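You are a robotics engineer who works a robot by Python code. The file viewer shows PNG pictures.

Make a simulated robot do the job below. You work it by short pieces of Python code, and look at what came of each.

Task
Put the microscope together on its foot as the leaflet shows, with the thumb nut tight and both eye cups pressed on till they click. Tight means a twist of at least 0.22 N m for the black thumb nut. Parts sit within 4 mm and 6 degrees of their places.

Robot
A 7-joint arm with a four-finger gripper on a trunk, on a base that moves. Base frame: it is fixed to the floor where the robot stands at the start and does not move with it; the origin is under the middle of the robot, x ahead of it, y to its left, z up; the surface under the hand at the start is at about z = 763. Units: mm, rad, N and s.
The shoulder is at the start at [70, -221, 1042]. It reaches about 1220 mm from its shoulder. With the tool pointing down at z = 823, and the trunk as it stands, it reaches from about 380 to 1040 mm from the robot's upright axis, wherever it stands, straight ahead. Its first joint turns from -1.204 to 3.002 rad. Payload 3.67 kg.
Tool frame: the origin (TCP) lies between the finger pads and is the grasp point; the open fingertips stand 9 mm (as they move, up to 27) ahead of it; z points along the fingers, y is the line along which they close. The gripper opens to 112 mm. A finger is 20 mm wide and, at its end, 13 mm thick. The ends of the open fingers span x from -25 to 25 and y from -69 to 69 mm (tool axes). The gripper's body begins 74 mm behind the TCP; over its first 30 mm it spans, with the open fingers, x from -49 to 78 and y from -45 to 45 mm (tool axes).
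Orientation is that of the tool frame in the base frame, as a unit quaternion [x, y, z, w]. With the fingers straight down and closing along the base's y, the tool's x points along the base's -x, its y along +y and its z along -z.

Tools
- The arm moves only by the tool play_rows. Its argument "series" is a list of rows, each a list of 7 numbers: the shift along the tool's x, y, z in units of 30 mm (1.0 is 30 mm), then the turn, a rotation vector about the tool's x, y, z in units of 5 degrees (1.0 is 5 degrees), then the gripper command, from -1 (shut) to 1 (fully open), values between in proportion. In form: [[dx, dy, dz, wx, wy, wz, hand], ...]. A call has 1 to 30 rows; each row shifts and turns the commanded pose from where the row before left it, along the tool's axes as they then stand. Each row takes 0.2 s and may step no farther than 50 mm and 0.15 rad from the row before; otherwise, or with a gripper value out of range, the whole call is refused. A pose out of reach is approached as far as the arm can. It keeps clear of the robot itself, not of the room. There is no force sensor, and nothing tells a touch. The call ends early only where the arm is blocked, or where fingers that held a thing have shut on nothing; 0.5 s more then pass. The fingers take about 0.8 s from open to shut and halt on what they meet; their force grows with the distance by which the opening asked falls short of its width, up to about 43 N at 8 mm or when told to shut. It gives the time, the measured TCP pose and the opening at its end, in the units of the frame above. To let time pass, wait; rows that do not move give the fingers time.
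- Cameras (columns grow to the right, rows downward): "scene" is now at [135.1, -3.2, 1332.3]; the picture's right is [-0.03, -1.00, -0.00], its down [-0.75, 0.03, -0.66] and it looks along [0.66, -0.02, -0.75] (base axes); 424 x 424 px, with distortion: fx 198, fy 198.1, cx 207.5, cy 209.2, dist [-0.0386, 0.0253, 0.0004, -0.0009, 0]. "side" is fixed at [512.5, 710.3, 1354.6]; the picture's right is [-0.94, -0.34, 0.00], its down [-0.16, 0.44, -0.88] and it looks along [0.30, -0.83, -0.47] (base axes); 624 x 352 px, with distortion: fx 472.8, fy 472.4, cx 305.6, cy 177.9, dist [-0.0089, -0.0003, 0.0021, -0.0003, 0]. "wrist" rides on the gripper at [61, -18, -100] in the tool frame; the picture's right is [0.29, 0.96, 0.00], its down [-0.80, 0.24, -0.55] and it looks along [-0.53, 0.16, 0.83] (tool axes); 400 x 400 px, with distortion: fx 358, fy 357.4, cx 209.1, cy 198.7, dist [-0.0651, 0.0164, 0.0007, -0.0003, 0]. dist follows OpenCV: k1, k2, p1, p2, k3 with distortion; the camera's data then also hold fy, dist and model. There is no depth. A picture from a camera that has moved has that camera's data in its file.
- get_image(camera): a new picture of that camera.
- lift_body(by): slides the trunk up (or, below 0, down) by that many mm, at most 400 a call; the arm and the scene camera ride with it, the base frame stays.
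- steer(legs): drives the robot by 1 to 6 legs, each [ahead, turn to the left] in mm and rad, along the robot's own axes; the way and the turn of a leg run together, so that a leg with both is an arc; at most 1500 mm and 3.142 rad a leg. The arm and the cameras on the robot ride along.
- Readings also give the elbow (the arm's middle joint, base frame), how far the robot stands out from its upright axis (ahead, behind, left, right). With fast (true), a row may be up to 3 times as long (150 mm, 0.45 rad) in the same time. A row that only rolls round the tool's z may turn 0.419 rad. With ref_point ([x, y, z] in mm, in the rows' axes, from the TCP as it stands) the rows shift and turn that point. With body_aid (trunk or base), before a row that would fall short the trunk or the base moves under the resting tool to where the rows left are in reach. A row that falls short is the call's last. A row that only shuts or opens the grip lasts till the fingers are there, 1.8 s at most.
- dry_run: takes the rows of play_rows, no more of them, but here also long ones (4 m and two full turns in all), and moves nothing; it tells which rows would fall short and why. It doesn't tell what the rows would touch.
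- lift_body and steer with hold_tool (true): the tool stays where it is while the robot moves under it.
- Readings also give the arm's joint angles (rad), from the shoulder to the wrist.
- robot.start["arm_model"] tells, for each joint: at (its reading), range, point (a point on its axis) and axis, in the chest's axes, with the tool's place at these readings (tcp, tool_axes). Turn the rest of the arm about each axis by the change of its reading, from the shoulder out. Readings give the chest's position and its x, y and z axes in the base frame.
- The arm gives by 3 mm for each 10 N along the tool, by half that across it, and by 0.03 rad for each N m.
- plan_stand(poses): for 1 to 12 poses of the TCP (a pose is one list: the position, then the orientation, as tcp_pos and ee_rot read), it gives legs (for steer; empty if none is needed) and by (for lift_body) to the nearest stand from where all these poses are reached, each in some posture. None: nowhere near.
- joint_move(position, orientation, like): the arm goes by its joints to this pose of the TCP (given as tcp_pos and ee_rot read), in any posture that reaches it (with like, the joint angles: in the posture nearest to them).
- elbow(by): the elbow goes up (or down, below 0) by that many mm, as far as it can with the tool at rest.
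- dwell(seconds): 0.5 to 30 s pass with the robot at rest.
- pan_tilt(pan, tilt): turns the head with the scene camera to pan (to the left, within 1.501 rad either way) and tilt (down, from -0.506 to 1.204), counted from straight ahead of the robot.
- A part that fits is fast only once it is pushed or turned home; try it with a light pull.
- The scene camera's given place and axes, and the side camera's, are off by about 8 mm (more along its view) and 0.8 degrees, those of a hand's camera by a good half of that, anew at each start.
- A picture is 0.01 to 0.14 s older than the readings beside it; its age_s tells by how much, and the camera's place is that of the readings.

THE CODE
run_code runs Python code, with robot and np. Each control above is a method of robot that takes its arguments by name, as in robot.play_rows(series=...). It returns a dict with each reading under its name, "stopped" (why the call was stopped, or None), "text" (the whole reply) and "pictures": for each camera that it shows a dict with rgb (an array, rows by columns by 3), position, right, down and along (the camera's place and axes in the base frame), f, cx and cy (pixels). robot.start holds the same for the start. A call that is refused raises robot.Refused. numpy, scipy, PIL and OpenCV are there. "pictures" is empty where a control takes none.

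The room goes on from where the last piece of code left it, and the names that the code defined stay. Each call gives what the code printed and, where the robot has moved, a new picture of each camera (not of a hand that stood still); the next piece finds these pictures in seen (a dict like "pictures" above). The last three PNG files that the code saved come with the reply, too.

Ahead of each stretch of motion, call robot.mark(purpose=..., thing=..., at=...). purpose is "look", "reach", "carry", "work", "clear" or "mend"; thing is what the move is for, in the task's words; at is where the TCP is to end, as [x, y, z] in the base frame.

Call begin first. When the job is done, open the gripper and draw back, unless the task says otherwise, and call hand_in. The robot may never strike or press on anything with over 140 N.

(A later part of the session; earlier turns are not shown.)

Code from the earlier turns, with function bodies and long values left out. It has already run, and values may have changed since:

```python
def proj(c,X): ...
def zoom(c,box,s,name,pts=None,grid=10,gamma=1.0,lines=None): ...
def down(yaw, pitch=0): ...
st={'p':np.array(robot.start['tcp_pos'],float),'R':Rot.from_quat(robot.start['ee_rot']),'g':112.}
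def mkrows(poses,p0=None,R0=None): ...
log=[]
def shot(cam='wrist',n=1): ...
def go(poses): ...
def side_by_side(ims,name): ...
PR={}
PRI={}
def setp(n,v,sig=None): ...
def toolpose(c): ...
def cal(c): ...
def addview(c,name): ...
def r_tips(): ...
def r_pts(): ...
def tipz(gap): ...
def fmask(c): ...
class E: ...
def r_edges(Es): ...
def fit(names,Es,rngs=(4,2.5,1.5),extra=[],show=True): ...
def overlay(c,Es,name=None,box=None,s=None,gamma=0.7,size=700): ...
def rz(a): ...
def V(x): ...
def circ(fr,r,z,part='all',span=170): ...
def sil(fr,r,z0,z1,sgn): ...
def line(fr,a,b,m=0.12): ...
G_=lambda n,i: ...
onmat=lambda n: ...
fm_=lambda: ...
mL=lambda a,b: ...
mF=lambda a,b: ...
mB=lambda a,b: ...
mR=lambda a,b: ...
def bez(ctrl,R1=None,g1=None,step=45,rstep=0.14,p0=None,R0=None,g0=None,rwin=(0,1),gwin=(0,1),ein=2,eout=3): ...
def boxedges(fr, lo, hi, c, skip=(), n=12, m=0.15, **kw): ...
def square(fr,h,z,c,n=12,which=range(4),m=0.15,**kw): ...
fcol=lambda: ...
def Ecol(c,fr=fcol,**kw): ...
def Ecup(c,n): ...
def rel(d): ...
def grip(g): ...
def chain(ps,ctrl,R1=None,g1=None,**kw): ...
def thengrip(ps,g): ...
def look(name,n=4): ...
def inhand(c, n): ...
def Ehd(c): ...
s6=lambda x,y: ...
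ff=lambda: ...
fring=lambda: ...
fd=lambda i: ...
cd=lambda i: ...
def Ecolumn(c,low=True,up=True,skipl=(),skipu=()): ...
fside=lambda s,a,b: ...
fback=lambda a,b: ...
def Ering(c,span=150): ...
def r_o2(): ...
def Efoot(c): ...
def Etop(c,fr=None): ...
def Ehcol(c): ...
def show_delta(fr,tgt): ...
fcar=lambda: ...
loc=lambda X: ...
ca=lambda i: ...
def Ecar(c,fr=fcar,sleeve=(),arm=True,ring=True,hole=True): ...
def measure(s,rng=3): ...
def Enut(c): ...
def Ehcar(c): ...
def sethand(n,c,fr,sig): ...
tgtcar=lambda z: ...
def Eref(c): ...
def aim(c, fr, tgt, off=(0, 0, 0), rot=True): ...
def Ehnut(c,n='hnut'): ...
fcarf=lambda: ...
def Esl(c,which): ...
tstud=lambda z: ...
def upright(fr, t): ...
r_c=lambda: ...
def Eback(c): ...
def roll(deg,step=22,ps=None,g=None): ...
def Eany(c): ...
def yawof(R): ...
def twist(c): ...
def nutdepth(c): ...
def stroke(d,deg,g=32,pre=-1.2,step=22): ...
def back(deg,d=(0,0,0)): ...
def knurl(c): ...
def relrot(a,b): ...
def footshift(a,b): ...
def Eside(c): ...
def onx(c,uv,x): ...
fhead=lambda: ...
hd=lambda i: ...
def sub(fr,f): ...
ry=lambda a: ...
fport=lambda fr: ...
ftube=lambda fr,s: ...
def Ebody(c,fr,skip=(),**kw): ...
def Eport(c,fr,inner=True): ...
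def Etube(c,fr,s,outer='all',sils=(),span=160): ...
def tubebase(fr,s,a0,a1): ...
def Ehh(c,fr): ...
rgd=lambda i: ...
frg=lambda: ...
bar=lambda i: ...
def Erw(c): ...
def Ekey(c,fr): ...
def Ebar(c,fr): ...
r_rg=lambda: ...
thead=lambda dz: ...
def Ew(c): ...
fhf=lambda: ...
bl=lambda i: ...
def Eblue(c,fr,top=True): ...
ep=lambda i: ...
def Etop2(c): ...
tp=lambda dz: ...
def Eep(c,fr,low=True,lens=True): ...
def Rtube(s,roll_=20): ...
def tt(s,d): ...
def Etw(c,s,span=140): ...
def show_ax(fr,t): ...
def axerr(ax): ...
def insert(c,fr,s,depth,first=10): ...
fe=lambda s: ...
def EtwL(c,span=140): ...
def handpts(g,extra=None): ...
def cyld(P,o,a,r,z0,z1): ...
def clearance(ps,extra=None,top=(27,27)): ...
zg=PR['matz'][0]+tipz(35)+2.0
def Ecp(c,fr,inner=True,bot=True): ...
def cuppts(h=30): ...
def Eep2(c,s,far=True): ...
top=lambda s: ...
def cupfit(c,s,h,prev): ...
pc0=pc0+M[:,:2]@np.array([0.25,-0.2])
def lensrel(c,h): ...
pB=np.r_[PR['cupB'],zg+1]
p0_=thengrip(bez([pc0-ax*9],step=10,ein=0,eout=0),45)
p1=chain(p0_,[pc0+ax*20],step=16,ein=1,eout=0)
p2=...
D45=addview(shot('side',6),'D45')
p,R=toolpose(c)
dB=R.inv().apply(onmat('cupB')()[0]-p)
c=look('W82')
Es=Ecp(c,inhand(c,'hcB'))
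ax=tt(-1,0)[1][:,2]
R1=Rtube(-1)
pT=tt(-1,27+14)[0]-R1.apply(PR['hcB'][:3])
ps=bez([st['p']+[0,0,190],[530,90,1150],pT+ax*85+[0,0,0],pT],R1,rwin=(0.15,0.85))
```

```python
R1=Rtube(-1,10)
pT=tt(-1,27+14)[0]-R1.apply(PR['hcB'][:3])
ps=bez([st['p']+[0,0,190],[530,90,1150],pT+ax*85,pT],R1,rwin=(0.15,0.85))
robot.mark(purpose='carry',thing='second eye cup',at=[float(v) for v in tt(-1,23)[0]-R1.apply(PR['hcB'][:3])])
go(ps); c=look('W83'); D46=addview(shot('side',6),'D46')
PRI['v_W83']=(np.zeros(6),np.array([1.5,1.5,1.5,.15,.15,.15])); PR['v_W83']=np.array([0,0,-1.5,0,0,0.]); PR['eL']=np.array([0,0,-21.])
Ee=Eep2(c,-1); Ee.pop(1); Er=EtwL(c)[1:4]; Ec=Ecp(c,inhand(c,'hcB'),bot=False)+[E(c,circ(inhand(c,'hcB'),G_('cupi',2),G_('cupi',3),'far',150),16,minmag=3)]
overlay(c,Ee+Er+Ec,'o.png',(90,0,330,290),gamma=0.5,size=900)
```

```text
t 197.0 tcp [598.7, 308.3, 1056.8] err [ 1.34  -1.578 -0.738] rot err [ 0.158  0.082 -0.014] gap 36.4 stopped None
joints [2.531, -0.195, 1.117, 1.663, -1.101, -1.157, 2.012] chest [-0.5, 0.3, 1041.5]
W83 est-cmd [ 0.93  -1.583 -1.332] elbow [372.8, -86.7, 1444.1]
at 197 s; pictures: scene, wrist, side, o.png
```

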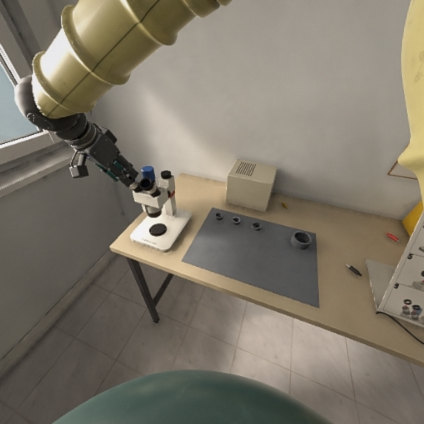

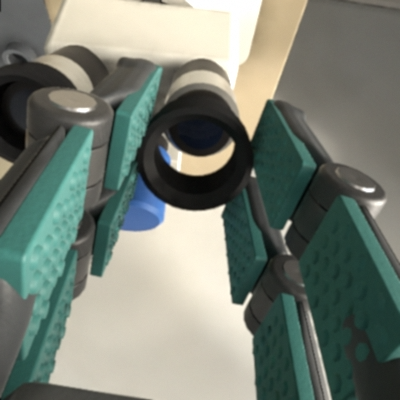

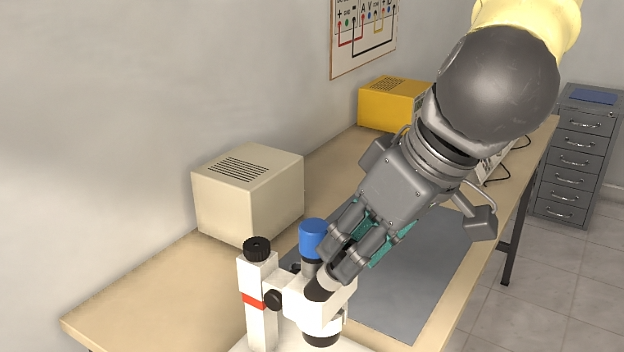

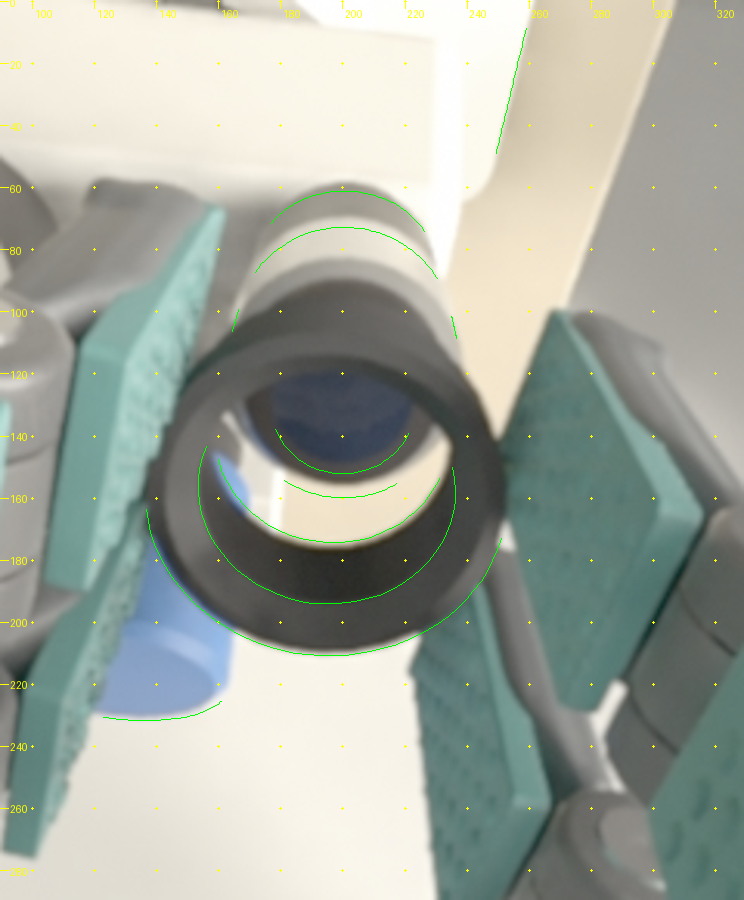

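```python
c=W83; PR['v_W83']=np.array([0.8,0,-0.5,0,0,0.])
fit(['v_W83'],Ee+Er,(4,3,2,1.5)); fit(['hcB'],Ec,(3,2,1.5))
show_ax(inhand(c,'hcB'),top(-1))
overlay(c,Ee+Er+Ec,'o.png',(110,30,290,250),gamma=0.5,size=900)
fit(['v_W83'],Ee,(2,1.5)); show_ax(inhand(c,'hcB'),top(-1))
fit(['v_W83'],Ee[:-1]+Er,(2,1.5)); show_ax(inhand(c,'hcB'),top(-1))
fit(['hcB'],Ecp(W82,inhand(W82,'hcB'))+Ec,(2,1.5)); show_ax(inhand(c,'hcB'),top(-1))
side_by_side([zoom(w,(120,70,270,230),5,None,grid=10,gamma=0.45) for w in (W82,W83)],'o2.png')
```

```text
n 84 rms 0.64
  v_W83 [ 1.238  0.121 -0.643 -0.026  0.21  -0.113] +- [0.29 0.12 0.22 0.07 0.12 0.13]
n 48 rms 0.19
  hcB [ 1.682 -0.145 30.429 -0.    -0.138 -0.544] +- [0.29 0.09 0.44 0.   0.39 0.49]
part in target frame [-0.649  1.026 11.602] axis tilt deg [ 0.203 -0.056]
n 48 rms 0.77
  v_W83 [ 0.373  0.115 -0.183  0.02  -0.027  0.015] +- [0.38 0.18 0.25 0.14 0.15 0.15]
part in target frame [-0.269  1.162 12.412] axis tilt deg [0.422 0.096]
n 74 rms 0.64
  v_W83 [ 1.455  0.083 -0.981 -0.047  0.17  -0.086] +- [0.3  0.12 0.27 0.07 0.12 0.13]
part in target frame [-0.695  1.009 11.198] axis tilt deg [ 0.246 -0.052]
n 94 rms 0.32
  hcB [ 1.379 -0.071 30.889 -0.    -0.255 -0.21 ] +- [0.1  0.06 0.16 0.   0.35 0.4 ]
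part in target frame [-1.003  0.991 10.737] axis tilt deg [-0.062  0.123]
at 197 s; pictures: o.png, o2.png
```

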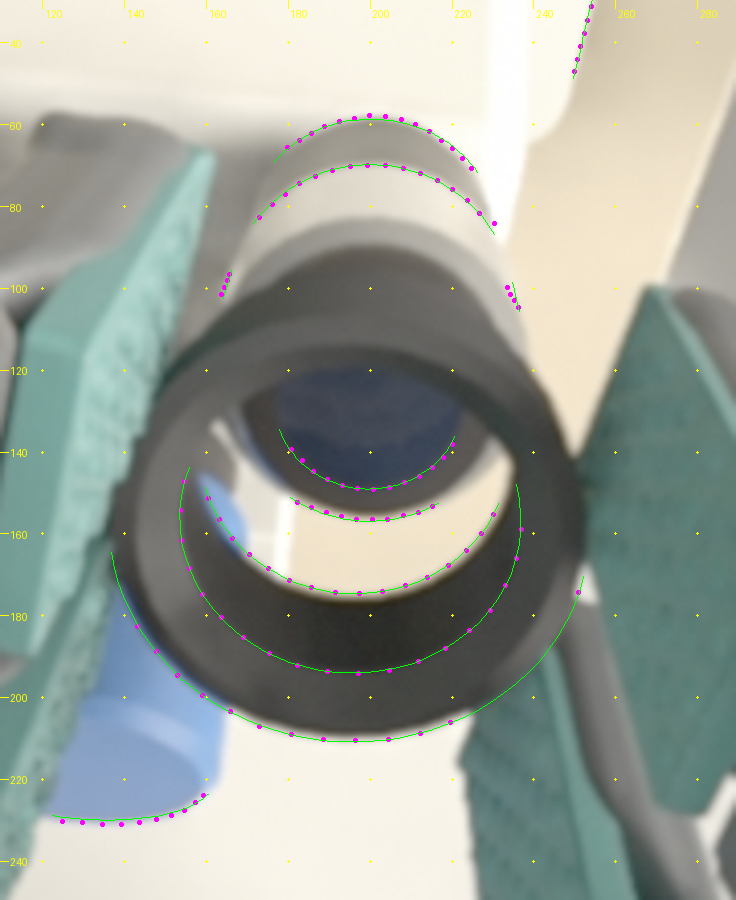

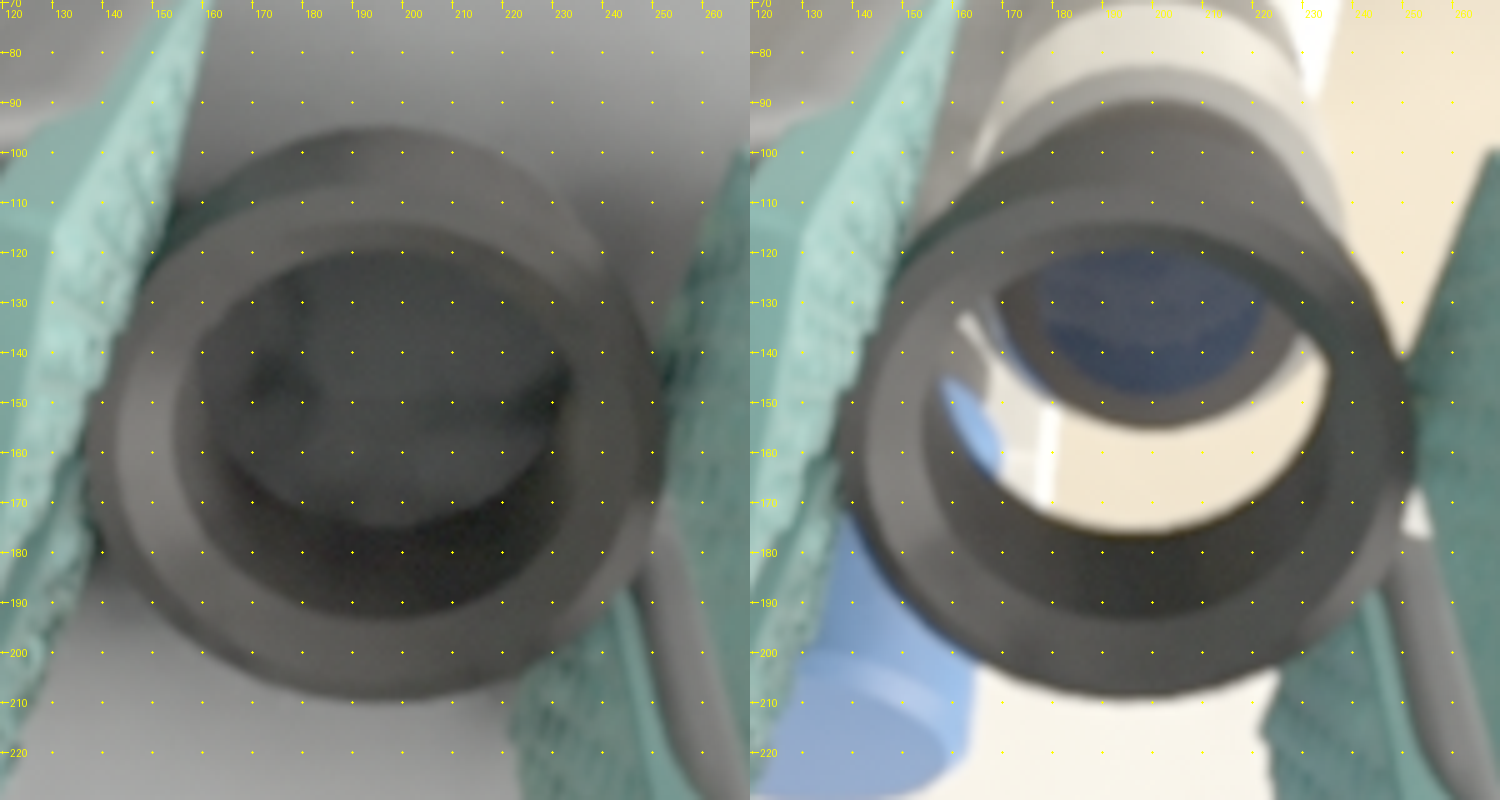

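```python
M=tt(-1,0)[1]; ax=M[:,2]; lat=-M[:,:2]@np.array([-0.7,1.0]); e0=axerr(ax); pc0=st['p']+lat-ax*11.5
go(bez([st['p']+lat-ax*3,pc0-ax*4],step=7,ein=0,eout=1)); e1=axerr(ax)-e0; print('axial err',e1)
PRI['hcB']=(PR['hcB'].copy(),np.array([1,1,2,.001,1,1]))
c=look('W84'); lensrel(c,'hcB')
if e1<1.8 and np.hypot(*PR['lens'][:2])<1.1 and PR['lens'][2]>1.2:
    robot.mark(purpose='work',thing='second eye cup',at=[float(v) for v in pc0-ax*8])
    go(bez([pc0-ax*16],step=3,ein=0,eout=0)); print('axial err',axerr(ax)-e0)
    c=look('W85'); D47=addview(shot('side',6),'D47'); lensrel(c,'hcB')
side_by_side([zoom(w,(110,40,290,240),4,None,grid=20,gamma=0.5) for w in (W84,c)],'o.png')
```

```text
t 197.8 tcp [604.7, 308.4, 1045.4] err [ 0.185 -0.723  1.645] rot err [ 0.164 -0.027 -0.121] gap 36.4 stopped None
joints [2.524, -0.206, 1.1, 1.665, -1.11, -1.138, 2.019] chest [-0.7, 0.3, 1041.6]
axial err 2.727741879268223
W84 est-cmd [-0.552 -2.056  1.114] elbow [377.3, -83.1, 1444.7]
W84 cup in hand [ 1.3   -0.027 30.967  0.    -0.245 -0.328] lens in cup [1.036 0.297 0.492]
at 198 s; pictures: scene, wrist, side, o.png
```

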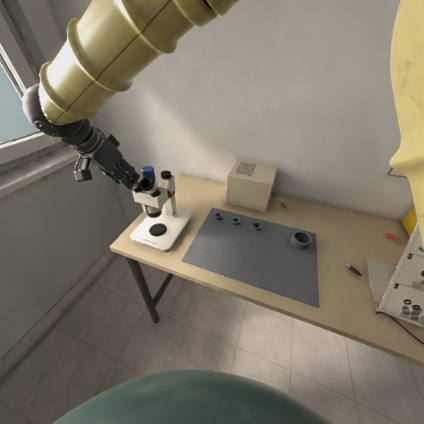

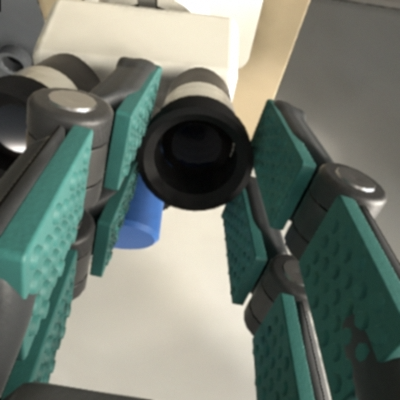

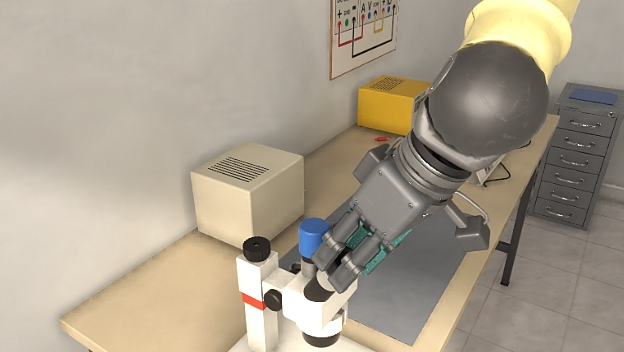

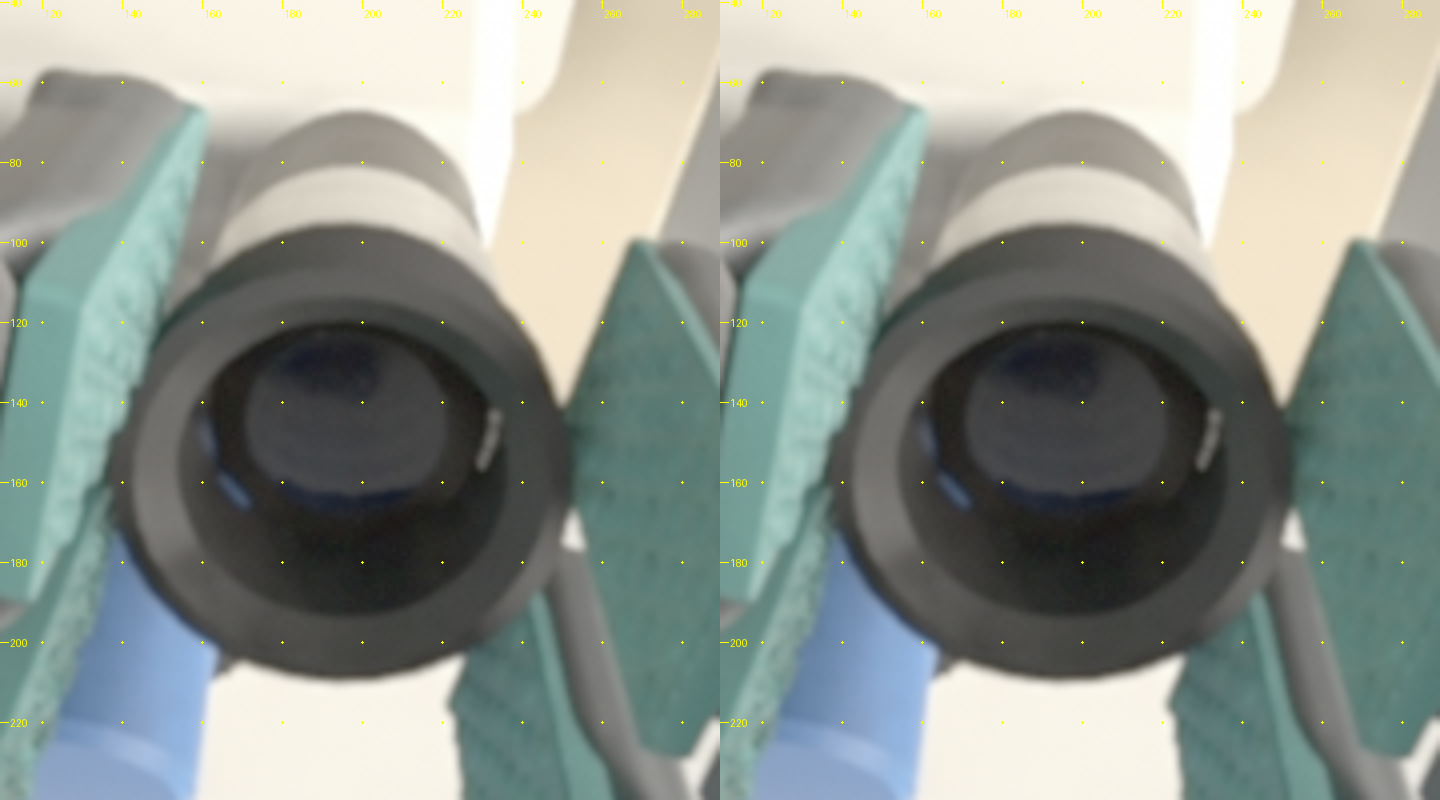

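```python
c=W84; D47=addview(shot('side',8),'D47')
fr=inhand(c,'hcB')
PRI['v_W84']=(np.zeros(6),np.array([1.5,1.5,1.5,.15,.15,.15])); PR['v_W84']=np.array([1.,0,-1.5,0,0,0.])
def refs(c): 
    o,Mx=fe(-1)(); v=Mx.T@(cal(c)['position']-o); a=np.degrees(np.arctan2(v[1],v[0]))
    return [Eep2(c,-1)[0]]+EtwL(c)[1:4]+[E(c,circ(fe(-1),G_('epd',5),G_('epd',6),(a+k*110-22,a+k*110+22)),8,minmag=1.5) for k in (1,-1)]+[E(c,circ(fe(1),G_('epd',0),G_('epd',1),'near',70),12,minmag=3)]
ims=[]
for w in (W83,W84):
    Es=refs(w); fit(['v_'+w['name']],Es,(3,2,1.5)); show_ax(inhand(w,'hcB'),top(-1)); ims.append(overlay(w,Es,None,(0,0,300,270),gamma=0.5,size=800))
side_by_side(ims,'o.png')
import cv2
def shift(a,b,box):
    A=cv2.cvtColor(np.asarray(a['rgb']).astype('float32'),cv2.COLOR_RGB2GRAY); B=cv2.cvtColor(np.asarray(b['rgb']).astype('float32'),cv2.COLOR_RGB2GRAY)
    T=A[box[1]:box[3],box[0]:box[2]]; r=cv2.matchTemplate(B,T,cv2.TM_CCOEFF_NORMED); _,mx,_,l=cv2.minMaxLoc(r)
    Wm=np.array([[1,0,l[0]],[0,1,l[1]]],'float32'); cc,Wm=cv2.findTransformECC(T,B,Wm,cv2.MOTION_TRANSLATION,(3,100,1e-5),None,1)
    return Wm[:,2]-np.array(box[:2]),cc
sh,cc_=shift(D46,D47,(352,222,380,252)); print(sh,cc_)
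P0=toolpose(W83)[0]+toolpose(W83)[1].apply([10,36,-15]); J=[(proj(cal(D46),(P0+M[:,k])[None])-proj(cal(D46),P0[None]))[0] for k in range(3)]; print(proj(cal(D46),P0[None]),np.array(J))
print('x,z move assuming y=-1',np.linalg.solve(np.c_[J[0],J[2]],sh+J[1]))
```

```text
n 80 rms 0.51
  v_W83 [ 1.459 -0.159 -1.073  0.008  0.132 -0.109] +- [0.26 0.1  0.23 0.06 0.12 0.1 ]
part in target frame [-1.109  1.171 10.548] axis tilt deg [0.076 0.134]
n 79 rms 0.67
  v_W84 [ 0.552  0.973 -1.473  0.015  0.235 -0.166] +- [0.26 0.09 0.23 0.06 0.12 0.1 ]
part in target frame [ 0.678  0.117 -1.945] axis tilt deg [0.149 0.111]
[-5.466  9.18 ] 0.9163092062394614
[[346.867 256.294]] [[ 0.754  0.703]
 [ 0.5   -0.524]
 [ 0.469 -0.54 ]]
x,z move assuming y=-1 [  1.868 -13.603]
at 198 s; pictures: o.png
```

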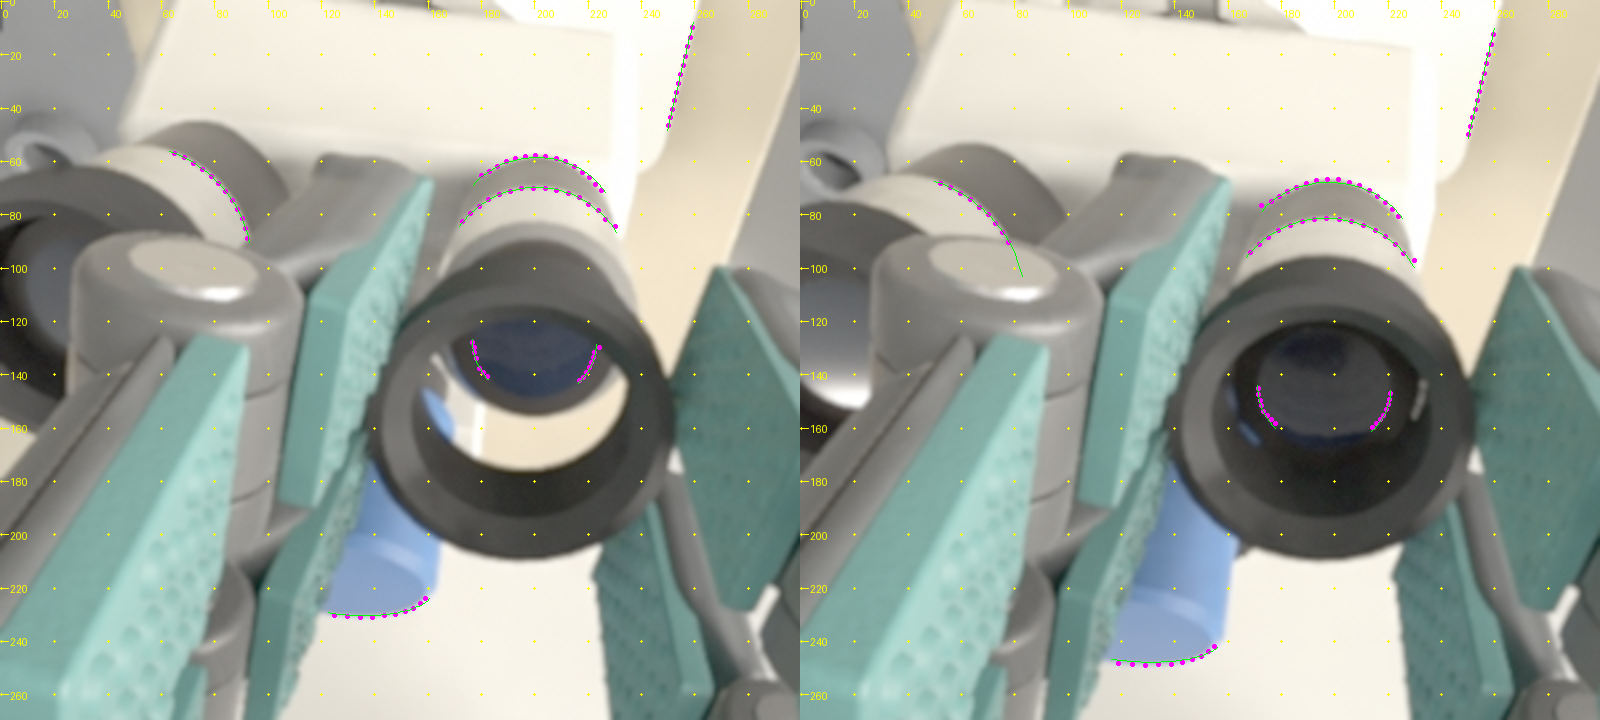

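```python
pc0=pc0+M[:,:2]@np.array([-0.9,-0.15])
go([(pc0-ax*2,st['R'],st['g']),(pc0-ax*3.5,st['R'],st['g']),(pc0-ax*5.5,st['R'],st['g'])]); e1=axerr(ax)-e0; print('axial err',e1)
c=look('W85')
PRI['v_W85']=PRI['v_W84']; PR['v_W85']=PR['v_W84'].copy()
Es=refs(c); fit(['v_W85'],Es,(4,3,2,1.5)); fit(['hcB'],Ecp(c,inhand(c,'hcB')),(3,2,1.5)); show_ax(inhand(c,'hcB'),top(-1))
side_by_side([overlay(c,Es,None,(0,0,300,270),gamma=0.5,size=800),zoom(c,(110,40,290,240),3.6,None,grid=20,gamma=0.5)],'o.png')
```

```text
t 198.7 tcp [605.4, 307.1, 1043.3] err [-0.634 -1.8    0.396] rot err [ 0.026 -0.003 -0.043] gap 36.4 stopped None
joints [2.522, -0.208, 1.098, 1.662, -1.108, -1.138, 2.016] chest [-0.5, 0.9, 1041.9]
axial err 1.9119019121616296
W85 est-cmd [-0.7   -0.876  0.142] elbow [375.1, -81.3, 1439.3]
n 79 rms 0.66
  v_W85 [ 0.463  0.192 -1.323  0.081  0.199 -0.243] +- [0.25 0.09 0.22 0.06 0.12 0.1 ]
n 50 rms 0.23
  hcB [ 1.285 -0.008 31.011  0.    -0.35  -0.268] +- [0.12 0.1  0.19 0.   0.61 0.85]
part in target frame [ 0.481 -0.364 -4.037] axis tilt deg [0.055 0.199]
at 199 s; pictures: scene, wrist, side, o.png
```

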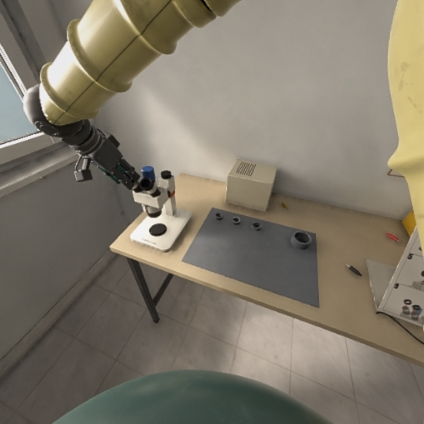

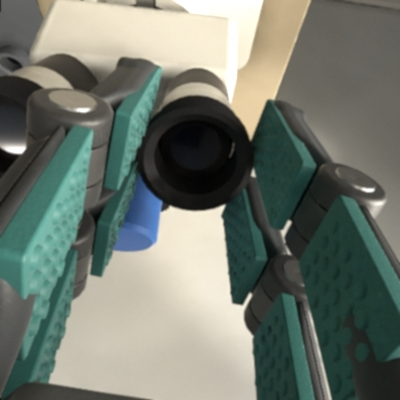

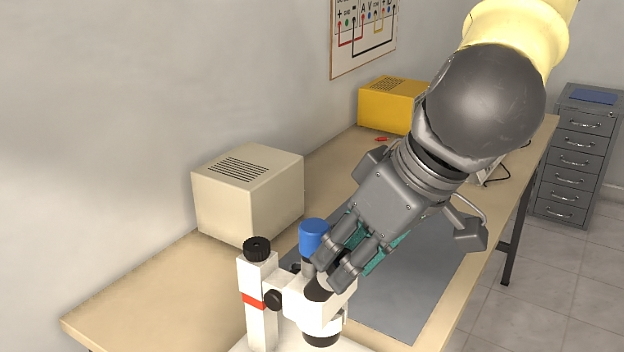

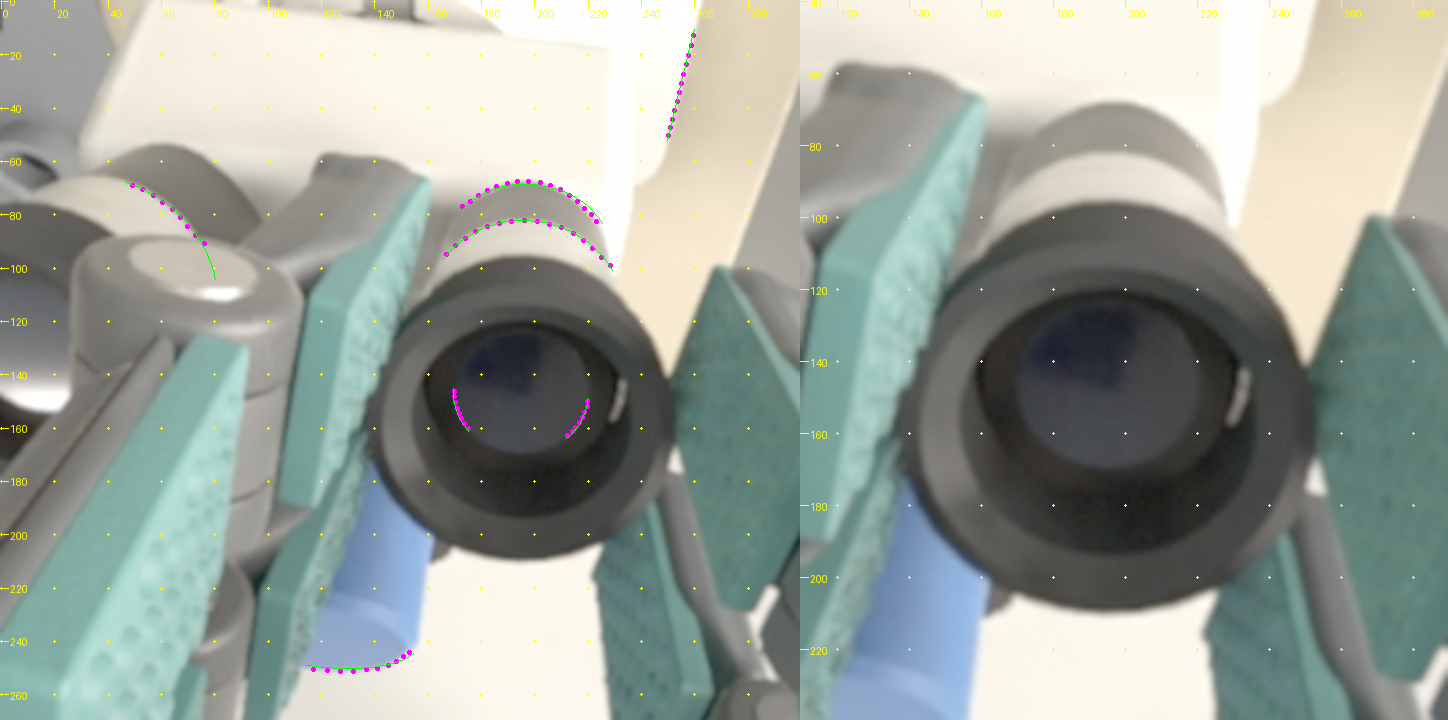

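```python
robot.mark(purpose='work',thing='second eye cup',at=[float(v) for v in pc0-ax*9])
pc0=pc0+M[:,:2]@np.array([-0.3,0.25])
go(bez([pc0-ax*18],step=3.2,ein=0,eout=0)); print('axial err',axerr(ax)-e0)
c=look('W86'); D48=addview(shot('side',6),'D48')
PRI['v_W86']=PRI['v_W84']; PR['v_W86']=PR['v_W85'].copy()
Es=refs(c); fit(['v_W86'],Es,(4,3,2,1.5)); lensrel(W85,'hcB'); lensrel(c,'hcB'); show_ax(inhand(c,'hcB'),top(-1))
side_by_side([zoom(w,(110,40,290,240),4,None,grid=20,gamma=0.5) for w in (W85,c)],'o.png')
```

```text
t 199.8 tcp [608.0, 307.5, 1041.0] err [-4.276  0.415  8.78 ] rot err [ 0.187  0.081 -0.123] gap 36.4 stopped None
joints [2.512, -0.206, 1.094, 1.66, -1.117, -1.136, 2.019] chest [-0.7, 0.3, 1041.5]
axial err 11.208393197911345
W86 est-cmd [-4.366  0.056  8.127] elbow [376.7, -82.8, 1438.4]
n 79 rms 0.62
  v_W86 [-0.173  0.214 -1.019 -0.04   0.161 -0.016] +- [0.24 0.09 0.2  0.06 0.12 0.1 ]
W85 cup in hand [ 1.285 -0.008 31.011 -0.    -0.35  -0.268] lens in cup [ 0.724 -0.14   2.973]
W86 cup in hand [ 1.297 -0.015 30.987 -0.    -0.32  -0.254] lens in cup [-0.038 -0.001  6.848]
part in target frame [-0.124 -0.05  -7.134] axis tilt deg [0.037 0.285]
at 200 s; pictures: scene, wrist, side, o.png
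```

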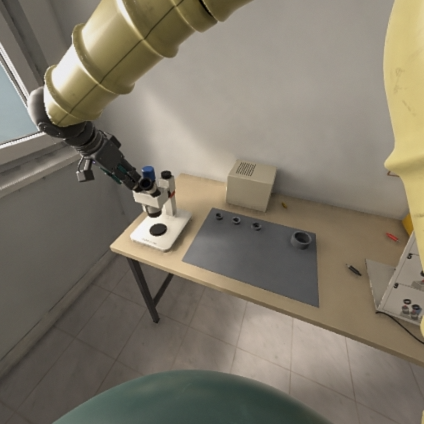

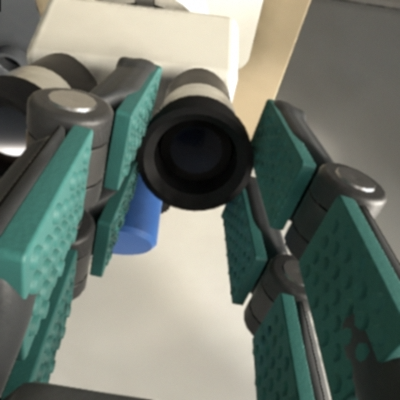

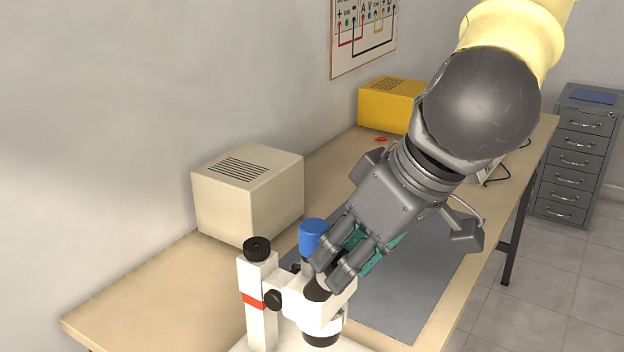

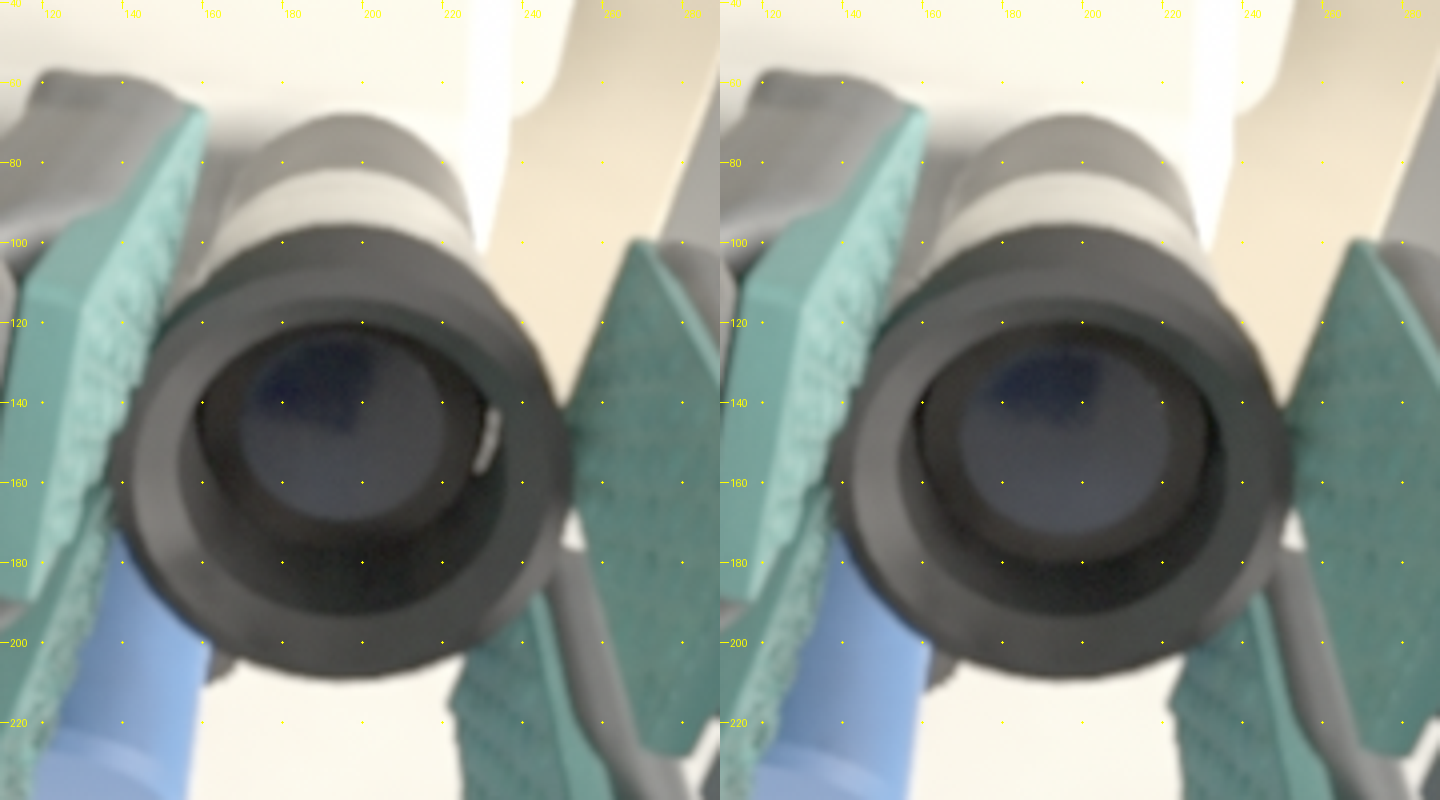

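```python
go(bez([pc0-ax*4.8],step=5,ein=0,eout=0)); print('axial err',axerr(ax)-e0)
c=look('W87'); D49=addview(shot('side',6),'D49'); lensrel(c,'hcB')
PRI['v_W87']=PRI['v_W84']; PR['v_W87']=PR['v_W86'].copy()
Es=refs(c); fit(['v_W87'],Es[1:4]+Es[-1:],(4,3,2,1.5)); show_ax(inhand(c,'hcB'),top(-1))
side_by_side([zoom(w,(110,40,290,240),4,None,grid=20,gamma=0.5) for w in (W86,c)],'o.png')
side_by_side([zoom(w,(290,230,380,320),8,None,grid=20,gamma=0.7) for w in (D48,D49)],'o2.png')
```

```text
t 200.8 tcp [606.4, 307.5, 1045.1] err [ 0.513 -1.179  1.44 ] rot err [ 0.158  0.082 -0.014] gap 36.4 stopped None
joints [2.52, -0.202, 1.1, 1.663, -1.11, -1.138, 2.014] chest [0.2, -0.1, 1041.5]
axial err 2.3362424788017124
W87 est-cmd [ 0.677 -0.401  0.965] elbow [377.7, -84.0, 1443.1]
W87 cup in hand [ 1.296 -0.016 30.979  0.    -0.314 -0.281] lens in cup [0.114 0.01  6.557]
n 48 rms 0.5
  v_W87 [ 0.005 -1.216 -1.955 -0.06   0.144  0.049] +- [0.34 0.23 0.31 0.08 0.14 0.12]
part in target frame [-0.87   0.499 -3.697] axis tilt deg [0.062 0.317]
at 201 s; pictures: scene, wrist, side, o.png, o2.png
```

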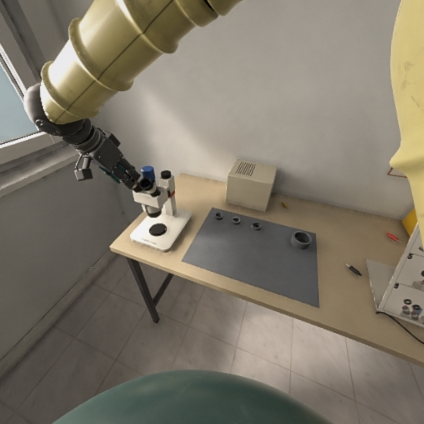

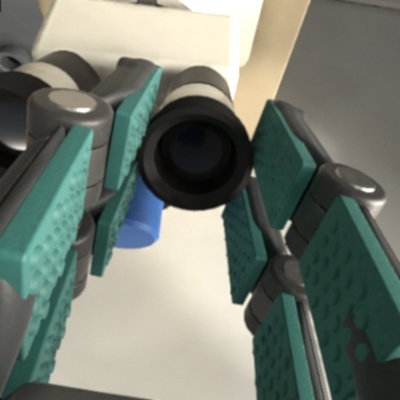

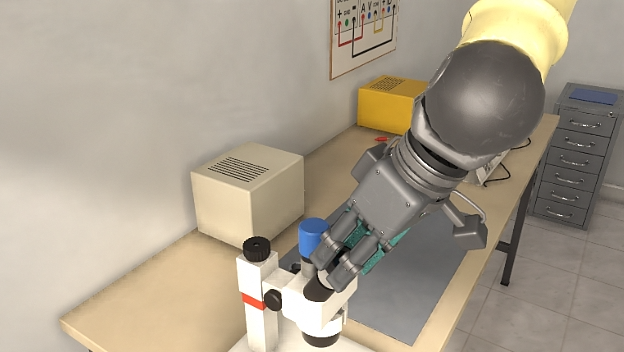

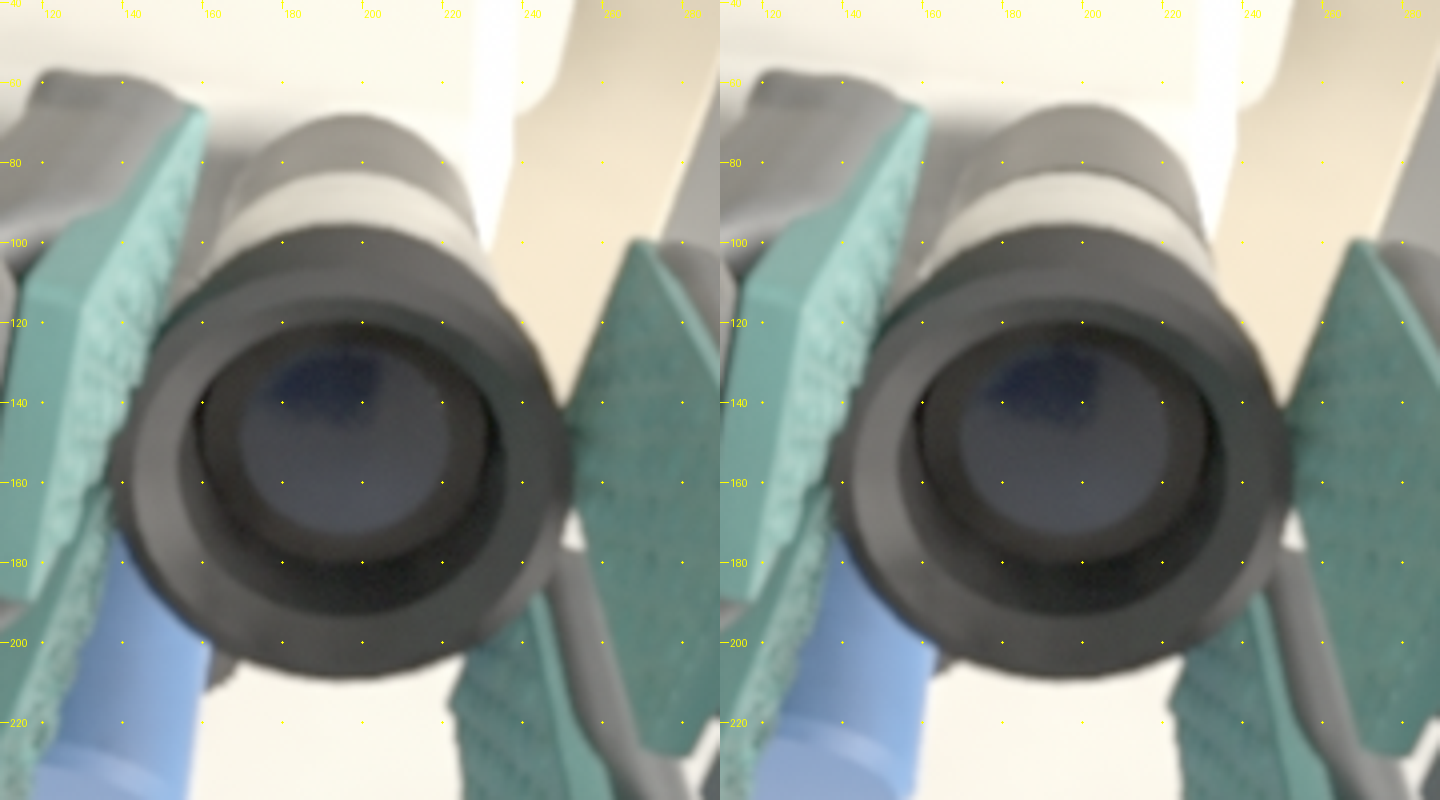

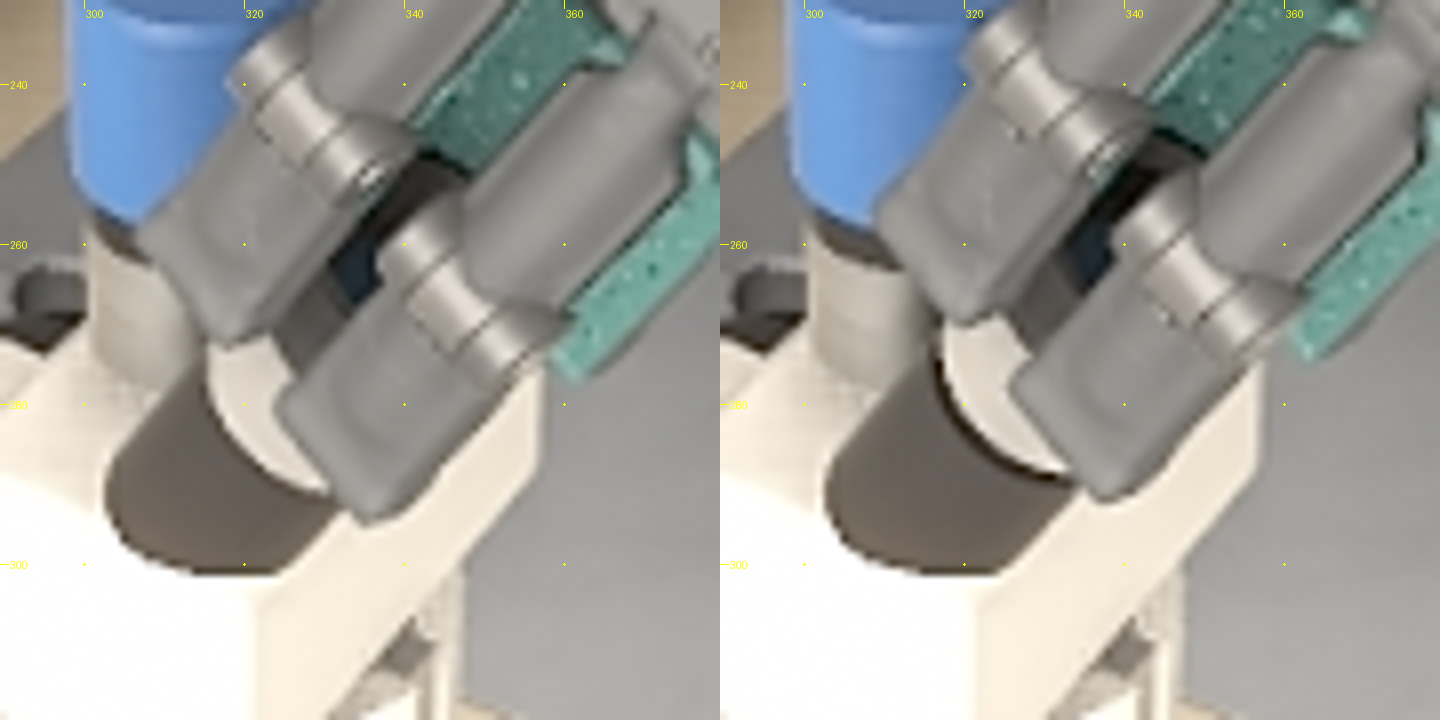

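```python
go(bez([pc0-ax*10.5],step=4,ein=0,eout=0))
p1=chain(grip(44),[pc0+ax*20],step=16,ein=1,eout=0)
p2=chain(p1,[pc0+ax*130],None,100,step=35,gwin=(0.2,1),ein=0,eout=2)
robot.mark(purpose='clear',thing='microscope',at=[float(v) for v in p2[-1][0]])
go(p2); c=look('W88'); D50=addview(shot('side',8),'D50'); S50=addview(shot('scene',8),'S50')
zoom(D50,(220,195,410,352),6,'o.png',grid=0,gamma=0.85); zoom(S50,(110,155,210,260),9,'o2.png',grid=0); zoom(c,(60,0,320,220),4,'o3.png',grid=0,gamma=0.8)
```

```text
t 201.3 tcp [606.9, 307.0, 1040.7] err [-1.746 -0.991  1.98 ] rot err [ 0.049  0.105 -0.044] gap 36.4 stopped None
joints [2.519, -0.208, 1.093, 1.662, -1.112, -1.134, 2.016] chest [0.4, -0.2, 1041.7]
t 203.9 tcp [540.7, 322.5, 1161.6] err [ 0.057 -2.457  1.11 ] rot err [0.374 0.036 0.045] gap 99.7 stopped None
joints [2.639, -0.161, 1.241, 1.62, -0.995, -1.295, 1.958] chest [0.6, 0.5, 1042.4]
W88 est-cmd [-0.561 -2.803  0.153] elbow [327.6, -103.7, 1478.8]
at 204 s; pictures: scene, wrist, side, o.png, o2.png, o3.png
```

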